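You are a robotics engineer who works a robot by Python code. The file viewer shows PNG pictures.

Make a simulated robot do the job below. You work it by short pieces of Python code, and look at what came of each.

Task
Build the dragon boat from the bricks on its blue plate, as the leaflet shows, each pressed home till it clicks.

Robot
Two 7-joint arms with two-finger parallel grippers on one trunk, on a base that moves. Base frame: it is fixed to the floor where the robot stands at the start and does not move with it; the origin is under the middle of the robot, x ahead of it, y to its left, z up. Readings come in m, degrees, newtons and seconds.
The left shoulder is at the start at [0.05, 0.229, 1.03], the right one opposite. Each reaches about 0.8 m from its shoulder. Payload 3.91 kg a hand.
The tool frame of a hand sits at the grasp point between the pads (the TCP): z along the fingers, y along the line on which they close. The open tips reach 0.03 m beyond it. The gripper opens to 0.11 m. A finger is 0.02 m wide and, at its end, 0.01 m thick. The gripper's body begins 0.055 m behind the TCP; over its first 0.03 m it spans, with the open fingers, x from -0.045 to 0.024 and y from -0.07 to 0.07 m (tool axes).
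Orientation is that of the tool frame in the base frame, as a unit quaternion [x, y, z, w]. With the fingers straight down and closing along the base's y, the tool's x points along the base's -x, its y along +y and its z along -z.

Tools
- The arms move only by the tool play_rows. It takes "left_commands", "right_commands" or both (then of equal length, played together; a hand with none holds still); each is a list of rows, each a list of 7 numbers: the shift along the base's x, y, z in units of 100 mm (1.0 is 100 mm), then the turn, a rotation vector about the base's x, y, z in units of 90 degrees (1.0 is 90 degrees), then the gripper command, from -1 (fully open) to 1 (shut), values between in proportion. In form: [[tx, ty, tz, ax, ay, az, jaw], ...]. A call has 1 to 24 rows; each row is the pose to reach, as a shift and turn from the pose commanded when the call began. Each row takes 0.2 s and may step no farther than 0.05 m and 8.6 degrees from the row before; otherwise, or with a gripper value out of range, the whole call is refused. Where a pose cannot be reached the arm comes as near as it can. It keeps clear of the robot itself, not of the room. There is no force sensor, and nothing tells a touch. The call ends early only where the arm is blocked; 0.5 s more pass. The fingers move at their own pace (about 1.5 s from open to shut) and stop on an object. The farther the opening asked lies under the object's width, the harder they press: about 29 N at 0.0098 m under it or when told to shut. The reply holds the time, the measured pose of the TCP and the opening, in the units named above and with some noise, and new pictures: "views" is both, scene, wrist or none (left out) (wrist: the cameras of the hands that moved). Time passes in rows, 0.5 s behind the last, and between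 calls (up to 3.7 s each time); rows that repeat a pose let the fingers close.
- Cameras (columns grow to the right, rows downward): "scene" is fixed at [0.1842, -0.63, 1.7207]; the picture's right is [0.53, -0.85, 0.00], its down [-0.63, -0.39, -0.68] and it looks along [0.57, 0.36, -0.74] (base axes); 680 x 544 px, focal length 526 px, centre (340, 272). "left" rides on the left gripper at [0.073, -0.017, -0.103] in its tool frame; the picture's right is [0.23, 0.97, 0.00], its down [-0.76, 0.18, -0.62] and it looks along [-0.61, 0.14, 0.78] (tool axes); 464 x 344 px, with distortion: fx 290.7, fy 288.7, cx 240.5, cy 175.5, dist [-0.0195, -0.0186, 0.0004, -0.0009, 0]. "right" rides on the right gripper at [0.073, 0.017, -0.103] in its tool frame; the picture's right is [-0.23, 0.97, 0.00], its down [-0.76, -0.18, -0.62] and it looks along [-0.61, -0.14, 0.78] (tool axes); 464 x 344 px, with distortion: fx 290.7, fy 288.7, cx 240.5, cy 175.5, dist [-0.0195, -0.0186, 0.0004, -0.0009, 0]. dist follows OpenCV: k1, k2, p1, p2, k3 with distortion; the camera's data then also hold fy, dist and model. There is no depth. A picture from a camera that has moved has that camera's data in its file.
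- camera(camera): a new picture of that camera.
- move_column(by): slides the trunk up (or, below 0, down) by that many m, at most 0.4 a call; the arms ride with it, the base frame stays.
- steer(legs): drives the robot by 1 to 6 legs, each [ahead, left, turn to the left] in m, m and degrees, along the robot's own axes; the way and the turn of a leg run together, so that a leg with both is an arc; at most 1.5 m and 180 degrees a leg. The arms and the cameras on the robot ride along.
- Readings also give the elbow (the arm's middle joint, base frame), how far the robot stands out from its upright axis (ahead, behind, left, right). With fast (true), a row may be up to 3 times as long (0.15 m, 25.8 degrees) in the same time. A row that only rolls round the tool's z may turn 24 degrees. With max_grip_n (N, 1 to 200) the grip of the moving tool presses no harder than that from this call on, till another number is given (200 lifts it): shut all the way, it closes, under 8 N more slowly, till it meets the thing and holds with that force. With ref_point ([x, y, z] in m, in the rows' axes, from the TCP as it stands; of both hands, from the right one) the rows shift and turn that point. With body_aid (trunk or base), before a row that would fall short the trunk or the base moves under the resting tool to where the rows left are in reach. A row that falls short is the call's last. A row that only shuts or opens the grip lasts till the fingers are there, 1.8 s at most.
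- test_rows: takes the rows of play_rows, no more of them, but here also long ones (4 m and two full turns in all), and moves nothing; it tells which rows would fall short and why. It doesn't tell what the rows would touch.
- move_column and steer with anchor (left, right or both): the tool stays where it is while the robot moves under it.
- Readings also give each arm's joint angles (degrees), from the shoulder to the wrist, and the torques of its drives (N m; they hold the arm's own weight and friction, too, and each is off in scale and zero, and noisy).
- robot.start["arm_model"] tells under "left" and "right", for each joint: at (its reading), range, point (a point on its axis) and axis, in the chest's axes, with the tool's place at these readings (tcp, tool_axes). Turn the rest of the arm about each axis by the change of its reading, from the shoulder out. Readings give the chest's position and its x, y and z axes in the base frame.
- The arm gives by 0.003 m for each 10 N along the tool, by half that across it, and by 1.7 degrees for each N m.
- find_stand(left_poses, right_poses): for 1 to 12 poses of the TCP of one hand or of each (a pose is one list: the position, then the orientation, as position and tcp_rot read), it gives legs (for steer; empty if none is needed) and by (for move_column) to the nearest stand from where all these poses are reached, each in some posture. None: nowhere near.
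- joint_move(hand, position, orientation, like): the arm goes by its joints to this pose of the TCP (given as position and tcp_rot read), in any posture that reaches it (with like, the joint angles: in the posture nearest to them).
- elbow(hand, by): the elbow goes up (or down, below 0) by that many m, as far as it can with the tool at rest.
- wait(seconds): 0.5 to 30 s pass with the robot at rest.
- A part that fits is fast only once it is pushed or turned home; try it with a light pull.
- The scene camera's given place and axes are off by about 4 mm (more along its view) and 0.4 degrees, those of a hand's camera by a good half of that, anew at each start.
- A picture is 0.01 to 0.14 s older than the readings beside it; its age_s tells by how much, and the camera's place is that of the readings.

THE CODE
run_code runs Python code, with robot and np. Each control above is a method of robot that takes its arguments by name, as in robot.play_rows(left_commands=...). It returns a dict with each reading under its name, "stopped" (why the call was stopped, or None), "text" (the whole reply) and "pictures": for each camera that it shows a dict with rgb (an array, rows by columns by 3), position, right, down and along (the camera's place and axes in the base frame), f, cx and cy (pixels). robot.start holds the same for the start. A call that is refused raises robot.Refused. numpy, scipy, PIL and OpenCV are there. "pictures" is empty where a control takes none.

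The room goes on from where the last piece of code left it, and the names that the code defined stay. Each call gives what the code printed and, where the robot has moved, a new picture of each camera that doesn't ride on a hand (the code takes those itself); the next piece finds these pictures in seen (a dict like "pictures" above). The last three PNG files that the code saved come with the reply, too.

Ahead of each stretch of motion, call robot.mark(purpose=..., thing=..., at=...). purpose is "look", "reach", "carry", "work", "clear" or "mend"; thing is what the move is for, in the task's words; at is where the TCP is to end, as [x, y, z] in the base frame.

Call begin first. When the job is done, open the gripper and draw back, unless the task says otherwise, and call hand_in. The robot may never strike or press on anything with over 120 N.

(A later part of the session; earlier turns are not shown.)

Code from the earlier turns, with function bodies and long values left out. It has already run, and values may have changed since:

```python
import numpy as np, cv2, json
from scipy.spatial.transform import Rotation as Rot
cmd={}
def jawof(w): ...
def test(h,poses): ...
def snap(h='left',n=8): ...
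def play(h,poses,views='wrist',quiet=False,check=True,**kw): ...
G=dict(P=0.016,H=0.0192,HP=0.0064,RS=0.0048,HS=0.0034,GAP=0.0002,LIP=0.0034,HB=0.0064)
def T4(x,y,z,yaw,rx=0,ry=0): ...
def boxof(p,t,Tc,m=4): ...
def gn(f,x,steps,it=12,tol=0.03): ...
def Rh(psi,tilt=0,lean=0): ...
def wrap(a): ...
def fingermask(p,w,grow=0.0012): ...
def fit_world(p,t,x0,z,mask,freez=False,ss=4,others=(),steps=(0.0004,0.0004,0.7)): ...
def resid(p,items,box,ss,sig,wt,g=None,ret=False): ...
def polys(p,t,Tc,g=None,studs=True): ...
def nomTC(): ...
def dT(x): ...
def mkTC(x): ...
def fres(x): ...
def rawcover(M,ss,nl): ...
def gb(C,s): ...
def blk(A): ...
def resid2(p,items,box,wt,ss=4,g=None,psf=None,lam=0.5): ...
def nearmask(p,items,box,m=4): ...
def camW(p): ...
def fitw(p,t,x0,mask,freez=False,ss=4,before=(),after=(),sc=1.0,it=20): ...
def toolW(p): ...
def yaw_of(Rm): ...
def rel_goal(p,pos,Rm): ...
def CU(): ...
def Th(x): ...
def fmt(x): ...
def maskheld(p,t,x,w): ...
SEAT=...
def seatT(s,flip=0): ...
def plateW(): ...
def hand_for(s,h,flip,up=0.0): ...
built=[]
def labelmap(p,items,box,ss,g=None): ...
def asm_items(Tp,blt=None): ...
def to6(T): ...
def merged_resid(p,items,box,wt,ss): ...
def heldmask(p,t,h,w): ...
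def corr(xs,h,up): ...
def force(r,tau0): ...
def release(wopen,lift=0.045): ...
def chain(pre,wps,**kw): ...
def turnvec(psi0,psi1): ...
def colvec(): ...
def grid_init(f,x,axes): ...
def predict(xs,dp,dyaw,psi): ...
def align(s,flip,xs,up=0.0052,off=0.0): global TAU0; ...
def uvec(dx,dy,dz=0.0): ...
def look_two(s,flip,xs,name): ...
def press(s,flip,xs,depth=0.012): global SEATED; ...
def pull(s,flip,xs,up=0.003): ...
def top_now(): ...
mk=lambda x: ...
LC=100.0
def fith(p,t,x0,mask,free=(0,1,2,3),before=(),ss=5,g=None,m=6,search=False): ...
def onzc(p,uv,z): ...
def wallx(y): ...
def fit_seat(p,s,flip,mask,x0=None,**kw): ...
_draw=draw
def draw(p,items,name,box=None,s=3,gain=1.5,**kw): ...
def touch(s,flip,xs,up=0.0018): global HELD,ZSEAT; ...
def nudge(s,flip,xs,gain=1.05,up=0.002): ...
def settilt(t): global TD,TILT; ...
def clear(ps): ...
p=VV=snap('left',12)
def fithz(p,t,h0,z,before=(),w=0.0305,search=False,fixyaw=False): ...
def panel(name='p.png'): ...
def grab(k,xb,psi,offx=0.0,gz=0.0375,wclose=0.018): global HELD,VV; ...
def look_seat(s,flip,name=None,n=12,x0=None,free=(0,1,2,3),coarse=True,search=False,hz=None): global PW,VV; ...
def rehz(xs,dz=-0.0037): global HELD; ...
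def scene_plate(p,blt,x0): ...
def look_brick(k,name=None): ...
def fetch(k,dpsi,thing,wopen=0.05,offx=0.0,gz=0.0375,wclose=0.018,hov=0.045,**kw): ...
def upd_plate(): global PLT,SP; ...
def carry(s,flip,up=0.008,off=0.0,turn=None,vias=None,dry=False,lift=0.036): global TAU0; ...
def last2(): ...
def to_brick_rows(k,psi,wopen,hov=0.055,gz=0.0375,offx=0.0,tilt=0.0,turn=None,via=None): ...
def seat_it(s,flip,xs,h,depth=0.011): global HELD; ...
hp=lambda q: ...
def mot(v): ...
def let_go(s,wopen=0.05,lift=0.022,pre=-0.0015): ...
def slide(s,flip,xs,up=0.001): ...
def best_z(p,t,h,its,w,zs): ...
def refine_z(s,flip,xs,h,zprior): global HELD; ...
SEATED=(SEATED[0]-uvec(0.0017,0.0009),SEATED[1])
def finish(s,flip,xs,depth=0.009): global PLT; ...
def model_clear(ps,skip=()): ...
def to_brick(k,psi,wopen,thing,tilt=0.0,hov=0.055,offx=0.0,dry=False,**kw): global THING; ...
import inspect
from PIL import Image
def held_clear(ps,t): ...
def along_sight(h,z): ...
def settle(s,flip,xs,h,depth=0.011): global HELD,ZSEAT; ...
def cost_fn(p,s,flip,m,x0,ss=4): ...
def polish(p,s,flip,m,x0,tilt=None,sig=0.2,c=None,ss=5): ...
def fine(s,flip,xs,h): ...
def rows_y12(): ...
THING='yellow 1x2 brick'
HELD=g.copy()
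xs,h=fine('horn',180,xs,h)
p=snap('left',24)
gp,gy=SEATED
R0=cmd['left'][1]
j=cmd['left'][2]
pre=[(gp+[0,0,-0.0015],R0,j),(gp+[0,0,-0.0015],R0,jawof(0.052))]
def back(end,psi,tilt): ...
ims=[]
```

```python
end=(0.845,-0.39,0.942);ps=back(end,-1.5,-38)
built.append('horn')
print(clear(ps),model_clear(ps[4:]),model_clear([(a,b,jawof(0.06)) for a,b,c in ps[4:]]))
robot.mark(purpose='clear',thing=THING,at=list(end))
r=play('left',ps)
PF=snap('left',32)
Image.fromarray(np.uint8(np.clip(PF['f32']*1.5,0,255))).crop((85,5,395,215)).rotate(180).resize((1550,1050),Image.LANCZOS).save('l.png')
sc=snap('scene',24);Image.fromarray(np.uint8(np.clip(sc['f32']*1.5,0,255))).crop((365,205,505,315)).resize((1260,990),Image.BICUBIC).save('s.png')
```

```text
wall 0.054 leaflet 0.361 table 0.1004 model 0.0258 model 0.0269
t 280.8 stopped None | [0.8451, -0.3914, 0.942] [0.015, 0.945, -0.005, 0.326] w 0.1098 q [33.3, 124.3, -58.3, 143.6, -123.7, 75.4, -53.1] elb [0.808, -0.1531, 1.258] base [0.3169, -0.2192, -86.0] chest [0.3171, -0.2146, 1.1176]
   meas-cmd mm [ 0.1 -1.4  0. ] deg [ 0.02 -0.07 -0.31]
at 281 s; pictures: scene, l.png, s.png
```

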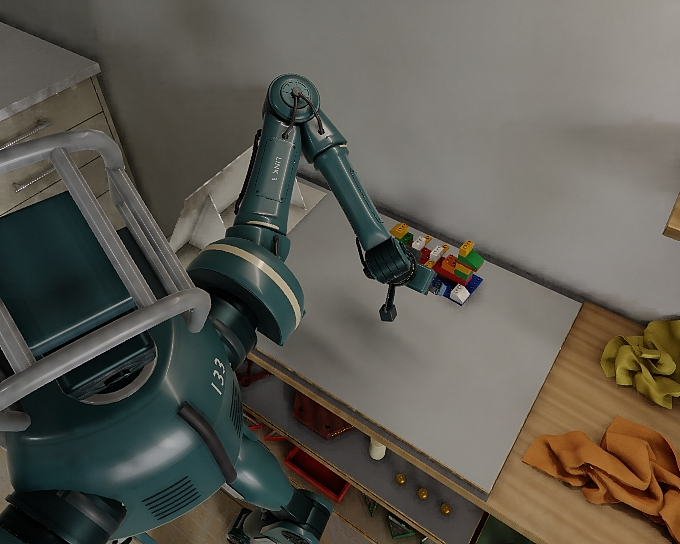

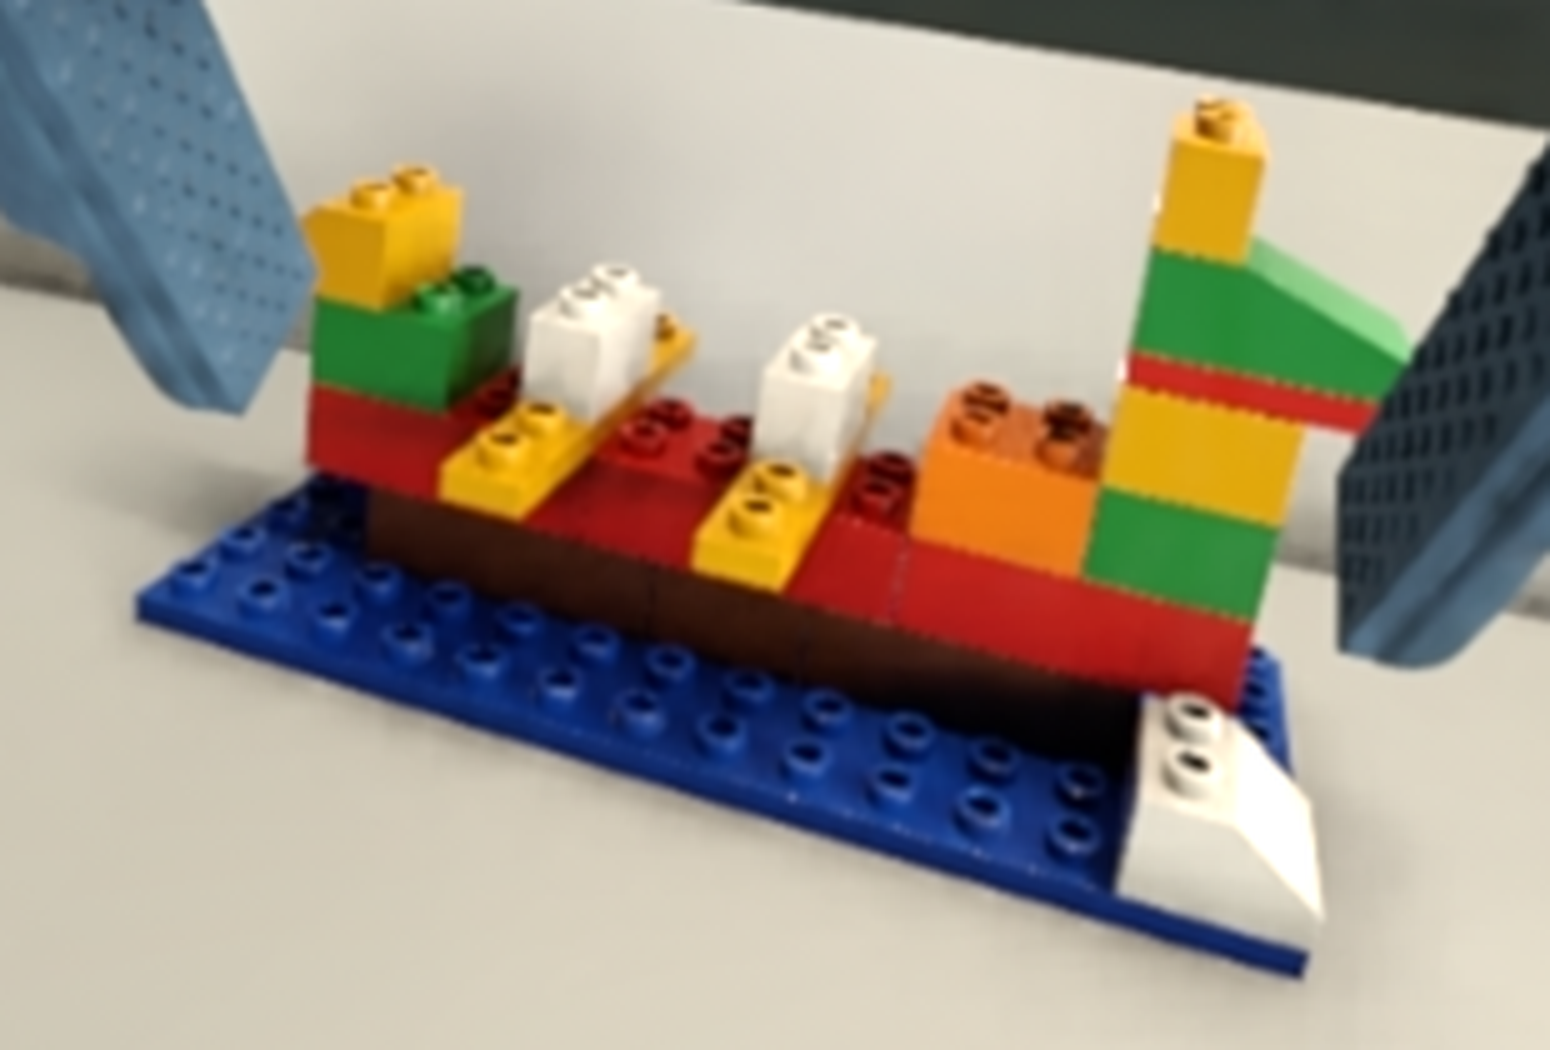

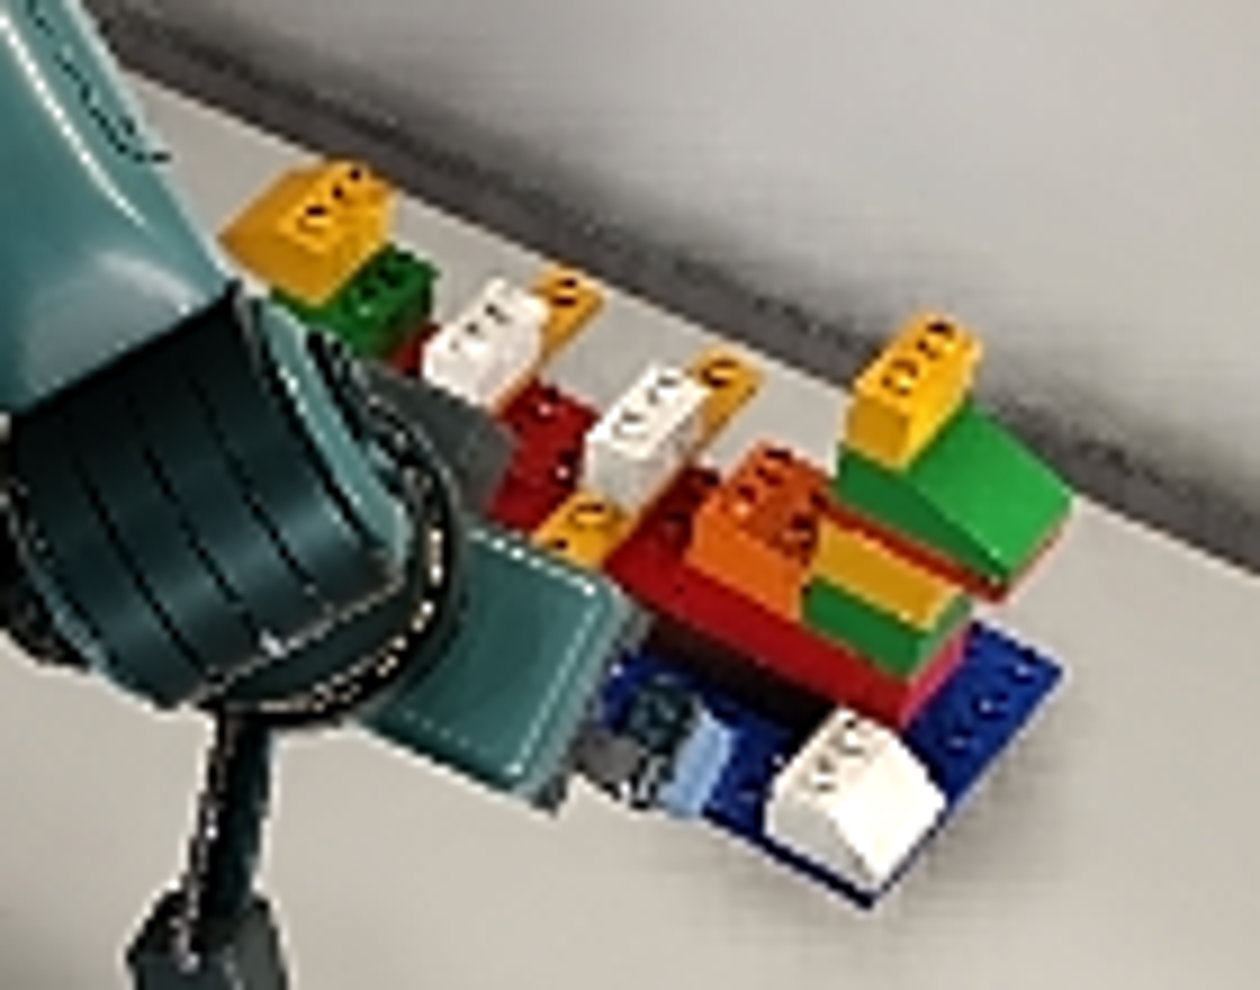

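```python
p=PF;m=fingermask(p,0.113,0.001);Ci=np.linalg.inv(camW(p));P0_=Ci@plateW()
cc=np.array([0,0,0.04])
def PT(u):
    T=np.eye(4);T[:3,:3]=Rot.from_rotvec(np.radians(u[3:6])).as_matrix();T[:3,3]=u[:3]+cc-T[:3,:3]@cc;return P0_@T
box=(85,0,395,215)
def mkF(u0):
    wt=nearmask(p,asm_items(PT(u0)),box,8)*(1.0-m[box[1]:box[3],box[0]:box[2]]);return wt
u=np.zeros(6);wt=mkF(u)
u=grid_init(lambda u:resid2(p,asm_items(PT(u)),box,wt,2,lam=LC),u,[(0,np.arange(-4,4.1,1)*1e-3),(2,np.arange(-4,4.1,1)*1e-3),(0,np.arange(-1,1.1,.5)*1e-3)])
wt=mkF(u);st=np.array([4e-4,1e-3,4e-4,0.4,0.3,0.5])
u,e=gn(lambda u:resid2(p,asm_items(PT(u)),box,wt,3,lam=LC),u,st*1.5,it=8)
u,e=gn(lambda u:resid2(p,asm_items(PT(u)),box,wt,4),u,st,it=10);print(u[:3]*1e3,u[3:],e)
its=asm_items(PT(u));print(len(its),len(built),model_clear([cmd['left']]))
draw(p,its,None,(85,5,395,215),5,1.5).rotate(180).save('a.png')
for i,s in enumerate(built):
    t,T=its[i+1];assert t==SEAT[s][0]
    b=boxof(p,t,T,7);b=(max(b[0],0),max(b[1],0),b[2],b[3]);w_=nearmask(p,[(t,T)],b,6)*(1.0-m[b[1]:b[3],b[0]:b[2]])
    def f(v):
        l=list(its);l[i+1]=(t,T@T4(0,0,v[0],0));return resid2(p,l,b,w_,5)
    zs=np.linspace(-0.0009,0.0009,7);es=[np.mean(f([z])**2) for z in zs];c=np.polyfit(zs*1e3,es,2)
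    print(s,'dz mm %.2f'%(-c[1]/2/c[0]),'curv %.2f'%c[0])
```

```text
[-0.519  -2.4165  0.087 ] [ 0.088  -0.2396 -0.5284] 2.44942343389772
21 20 model 0.0981
Traceback (most recent call last):
  File "code151", line 14, in <module>
    draw(p,its,None,(85,5,395,215),5,1.5).rotate(180).save('a.png')
    ^^^^^^^^^^^^^^^^^^^^^^^^^^^^^^^^^^^^^^^^^^^^
AttributeError: 'numpy.ndarray' object has no attribute 'rotate'
at 281 s; pictures: none, as the robot has not moved
```

```python
Image.fromarray(draw(p,its,None,(85,5,395,215),5,1.5)).rotate(180).save('a.png')
for i,s in enumerate(built):
    t,T=its[i+1];assert t==SEAT[s][0]
    b=boxof(p,t,T,7);b=(max(b[0],0),max(b[1],0),b[2],b[3]);w_=nearmask(p,[(t,T)],b,6)*(1.0-m[b[1]:b[3],b[0]:b[2]])
    def f(v):
        l=list(its);l[i+1]=(t,T@T4(0,0,v[0],0));return resid2(p,l,b,w_,5)
    zs=np.linspace(-0.0009,0.0009,7);es=[np.mean(f([z])**2) for z in zs];c=np.polyfit(zs*1e3,es,2)
    print(s,'dz mm %.2f'%(-c[1]/2/c[0]),'curv %.2f'%c[0],np.round(es,2))
```

```text
Traceback (most recent call last):
  File "code152", line 3, in <module>
    t,T=its[i+1];assert t==SEAT[s][0]
                        ^^^^^^^^^^^^^
AssertionError
at 281 s; pictures: a.png
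```

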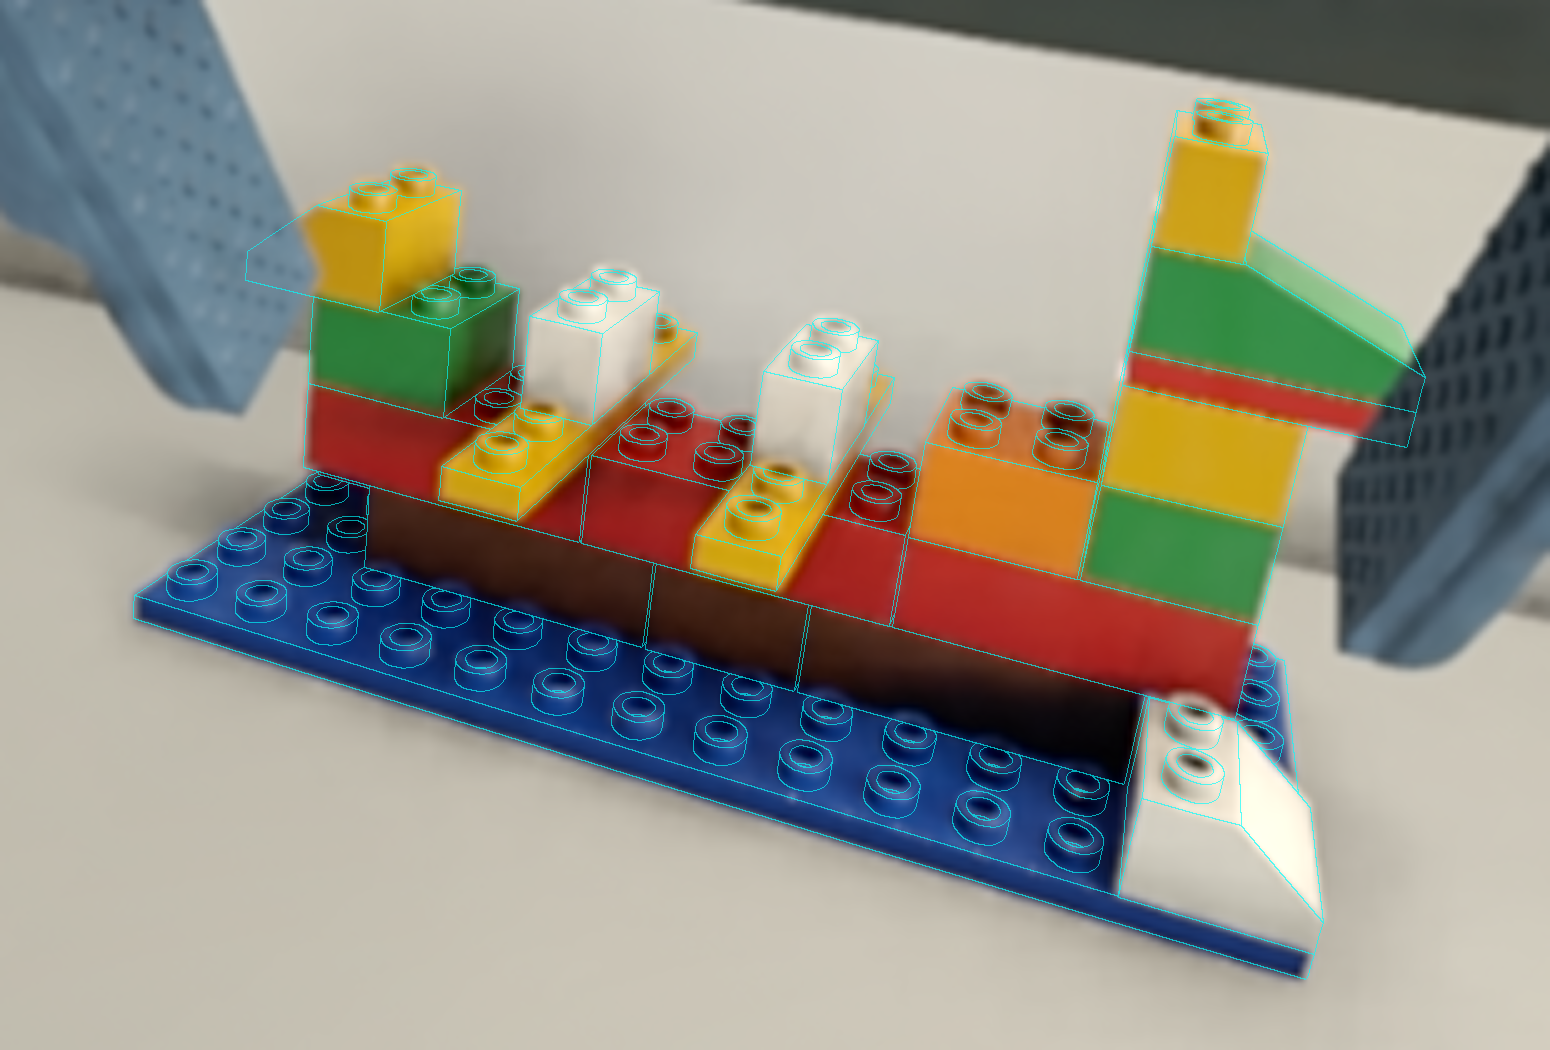

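```python
for s in built:
    Ts=PT(u)@seatT(s);i=int(np.argmin([np.abs(T-Ts).sum() for t,T in its]));t,T=its[i]
    b=boxof(p,t,T,7);b=(max(b[0],0),max(b[1],0),b[2],b[3]);w_=nearmask(p,[(t,T)],b,6)*(1.0-m[b[1]:b[3],b[0]:b[2]])
    def f(v):
        l=list(its);l[i]=(t,T@T4(0,0,v[0],0));return resid2(p,l,b,w_,5)
    try:
        zs=np.linspace(-0.0009,0.0009,7);es=[np.mean(f([z])**2) for z in zs];c=np.polyfit(zs*1e3,es,2)
        print(s,t,'dz mm %.2f'%(-c[1]/2/c[0]),'curv %.2f'%c[0],np.round(es,2))
    except Exception as ex: print(s,'hidden',ex)
```

```text
b1 24 dz mm -5.76 curv -0.02 [3.09 3.08 3.04 2.9  2.84 2.79 2.73]
b2 22 dz mm 2.08 curv 0.07 [3.85 3.74 3.65 3.56 3.45 3.4  3.37]
b3 24 dz mm -1.94 curv -0.09 [3.41 3.35 3.39 3.14 3.03 2.93 2.81]
wH s2 dz mm 0.34 curv 9.51 [25.56 20.43 15.62 12.21 11.13 12.18 14.63]
wT s2 dz mm 0.04 curv 0.02 [4.71 4.71 4.7  4.7  4.7  4.7  4.72]
r1 24 dz mm 0.35 curv 0.32 [5.77 5.37 5.43 5.22 5.24 5.26 5.29]
r2 24 dz mm 0.15 curv 1.71 [6.34 5.65 5.03 4.63 4.45 4.84 5.64]
r3 24 dz mm 1.32 curv 0.55 [6.08 5.48 4.79 4.26 3.97 3.73 3.42]
o1 16 dz mm 0.30 curv 4.16 [11.48  8.86  7.01  5.8   5.43  5.9   6.92]
o2 16 dz mm 0.02 curv 3.45 [9.1  7.86 6.56 6.24 6.52 7.64 8.95]
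gT 22 dz mm 0.62 curv 1.19 [6.68 5.99 5.1  4.45 4.08 4.04 4.18]
or 22 dz mm 0.08 curv 2.85 [7.96 6.92 5.82 5.26 5.4  6.3  7.29]
gH 22 dz mm 0.63 curv 0.86 [5.12 4.17 3.71 3.26 3.22 3.1  2.95]
m1 12 dz mm 0.66 curv 1.50 [9.94 8.81 7.96 7.02 6.32 6.48 6.51]
m2 12 dz mm 0.63 curv 1.11 [7.77 6.9  6.19 5.7  5.2  5.24 5.31]
yT s2 dz mm 0.27 curv 2.06 [5.73 4.66 3.58 3.15 2.92 3.19 3.81]
yH 22 dz mm 0.38 curv 0.73 [4.09 3.41 2.88 2.94 2.95 2.91 2.86]
jaw 23 dz mm 0.38 curv 2.83 [6.68 5.42 3.36 2.49 2.27 2.41 2.97]
head s3 dz mm 0.18 curv 3.75 [6.11 3.76 2.2  1.66 1.68 2.66 3.22]
horn 12 dz mm -0.01 curv 3.38 [4.83 3.24 2.2  2.03 2.56 3.47 4.76]
at 281 s; pictures: none, as the robot has not moved
```

```python
keepG=dict(G);G['HS']=0.0044
try:
    u2,e=gn(lambda u:resid2(p,asm_items(PT(u)),box,wt,5,dict(G)),u,st,it=10);print(u2[:3]*1e3,u2[3:],e)
    its=asm_items(PT(u2))
    def dzfit(names):
        idx=[int(np.argmin([np.abs(T-PT(u2)@seatT(s)).sum() for t,T in its])) for s in names];sub=[its[i] for i in idx]
        bs=np.array([boxof(p,t,T,7) for t,T in sub]);b=(max(bs[:,0].min(),0),max(bs[:,1].min(),0),bs[:,2].max(),bs[:,3].max());w_=nearmask(p,sub,b,6)*(1.0-m[b[1]:b[3],b[0]:b[2]])
        def f(z):
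            l=list(its)
            for i in idx: l[i]=(its[i][0],its[i][1]@T4(0,0,z,0))
            return resid2(p,l,b,w_,6,dict(G))
        zs=np.linspace(-0.0009,0.0009,7);es=[np.mean(f(z)**2) for z in zs];c=np.polyfit(zs*1e3,es,2);print(names,'dz %.2f'%(-c[1]/2/c[0]),np.round(es,2))
    for n in (['m1'],['m2'],['m1','o1'],['m2','o2'],['yT'],['yT','gT'],['yT','gT','r1'],['or'],['wH'],['horn'],['horn','head','jaw'],['horn','head','jaw','yH','gH'],['horn','head','jaw','yH','gH','or','r3']): dzfit(n)
    a=draw(p,its,None,(215,85,340,185),11,1.4,**({'g':dict(G)} if 'g' in inspect.signature(_draw).parameters else {}))
    Image.fromarray(a).rotate(180).save('a.png')
finally: G.update(keepG)
Image.fromarray(np.uint8(np.clip(p['f32']*1.3,0,255))).crop((215,85,340,185)).rotate(180).resize((1375,1100),Image.BICUBIC).save('b.png')
```

```text
[-0.4783 -2.3978 -0.189 ] [-0.11   -0.2856 -0.6312] 2.3338424942992435
['m1'] dz 0.54 [9.73 8.53 7.08 6.14 5.69 5.68 5.91]
['m2'] dz 0.43 [8.55 7.56 6.39 5.75 5.61 5.71 5.88]
['m1', 'o1'] dz 0.31 [12.34  9.49  6.75  5.28  4.82  5.46  6.7 ]
['m2', 'o2'] dz -0.04 [8.76 6.72 5.71 5.58 6.33 7.51 8.8 ]
['yT'] dz 0.28 [6.38 4.79 3.52 2.88 2.63 3.13 3.6 ]
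['yT', 'gT'] dz 0.40 [8.18 6.44 5.17 4.22 3.85 3.92 4.53]
['yT', 'gT', 'r1'] dz 0.37 [7.11 5.82 5.13 4.57 4.34 4.44 4.81]
['or'] dz -0.02 [8.04 6.47 5.32 4.96 5.75 6.84 8.11]
['wH'] dz 0.25 [24.47 19.62 15.1  11.88 11.38 13.03 16.02]
['horn'] dz -0.05 [4.66 2.84 2.11 2.36 3.02 3.62 4.6 ]
['horn', 'head', 'jaw'] dz 0.18 [11.06  7.79  4.84  3.17  3.33  4.45  6.82]
['horn', 'head', 'jaw', 'yH', 'gH'] dz 0.13 [9.83 6.96 4.5  3.27 3.5  4.74 7.07]
['horn', 'head', 'jaw', 'yH', 'gH', 'or', 'r3'] dz 0.14 [10.83  8.24  5.96  4.82  5.03  6.05  8.19]
at 281 s; pictures: a.png, b.png
```

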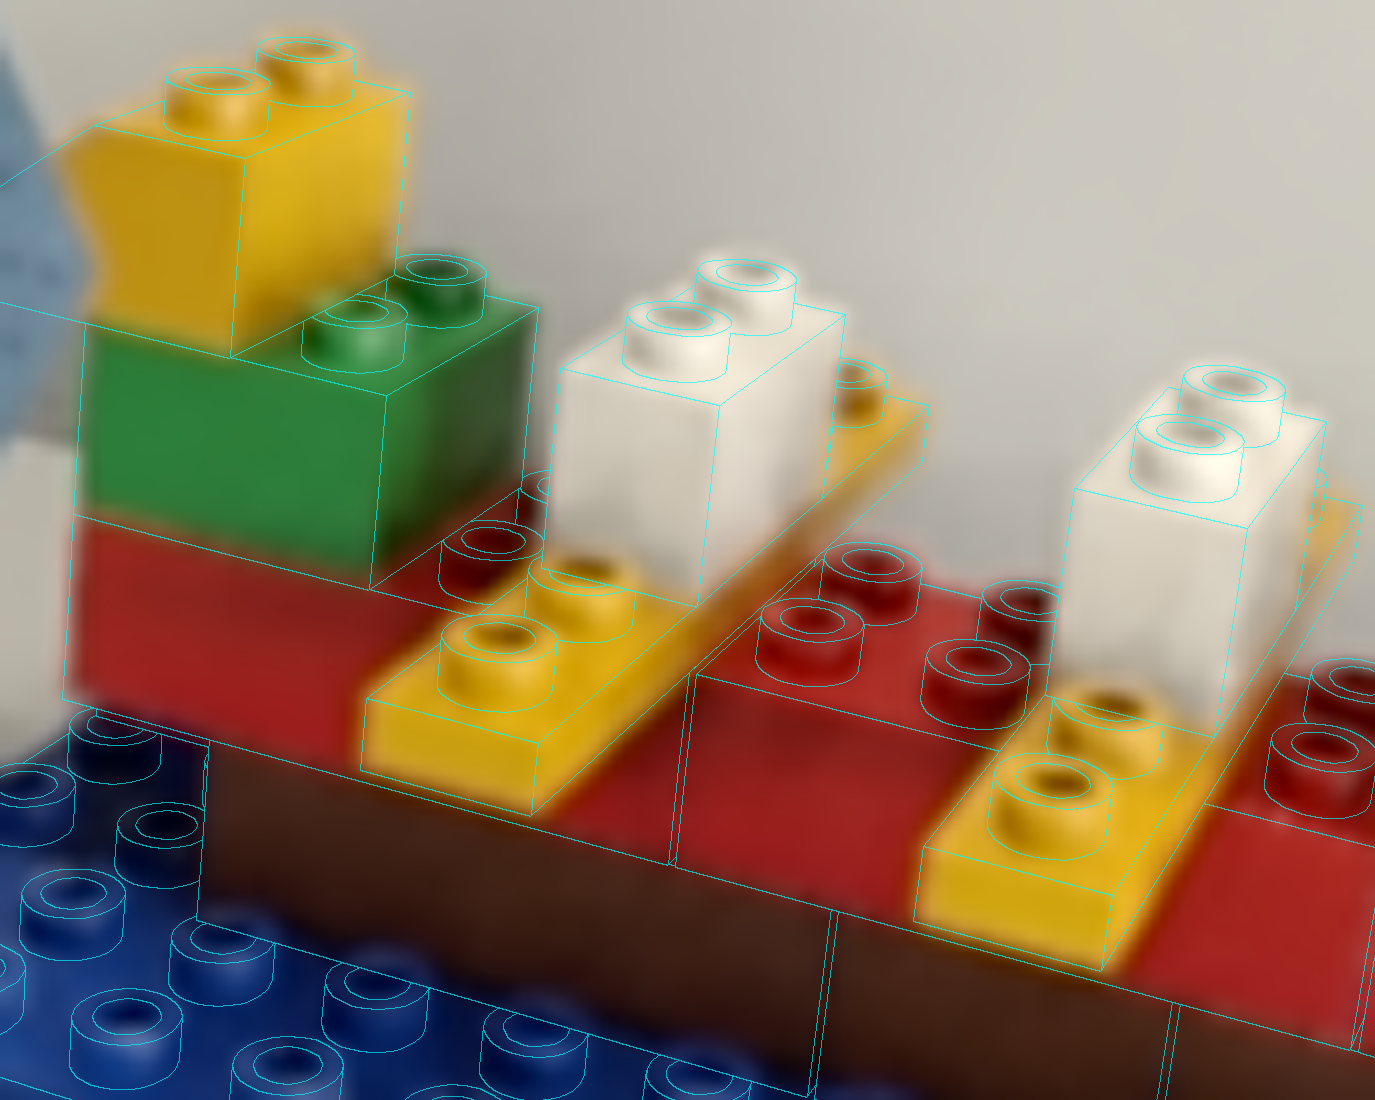

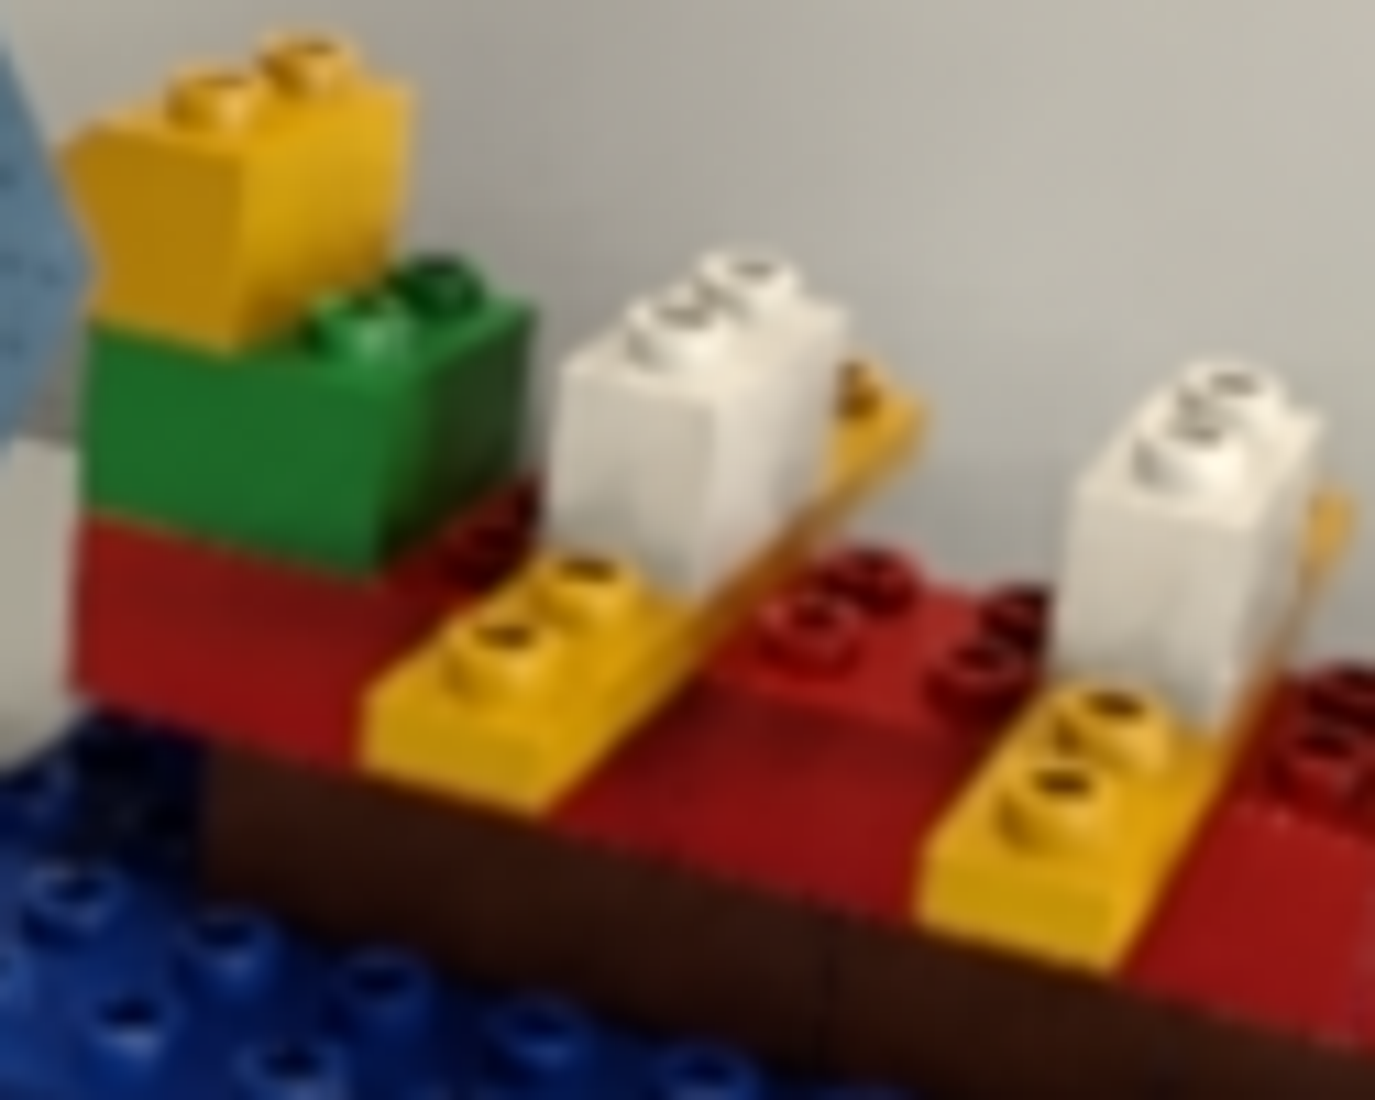

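Request:
hand_in()

```text
Handed in.
```

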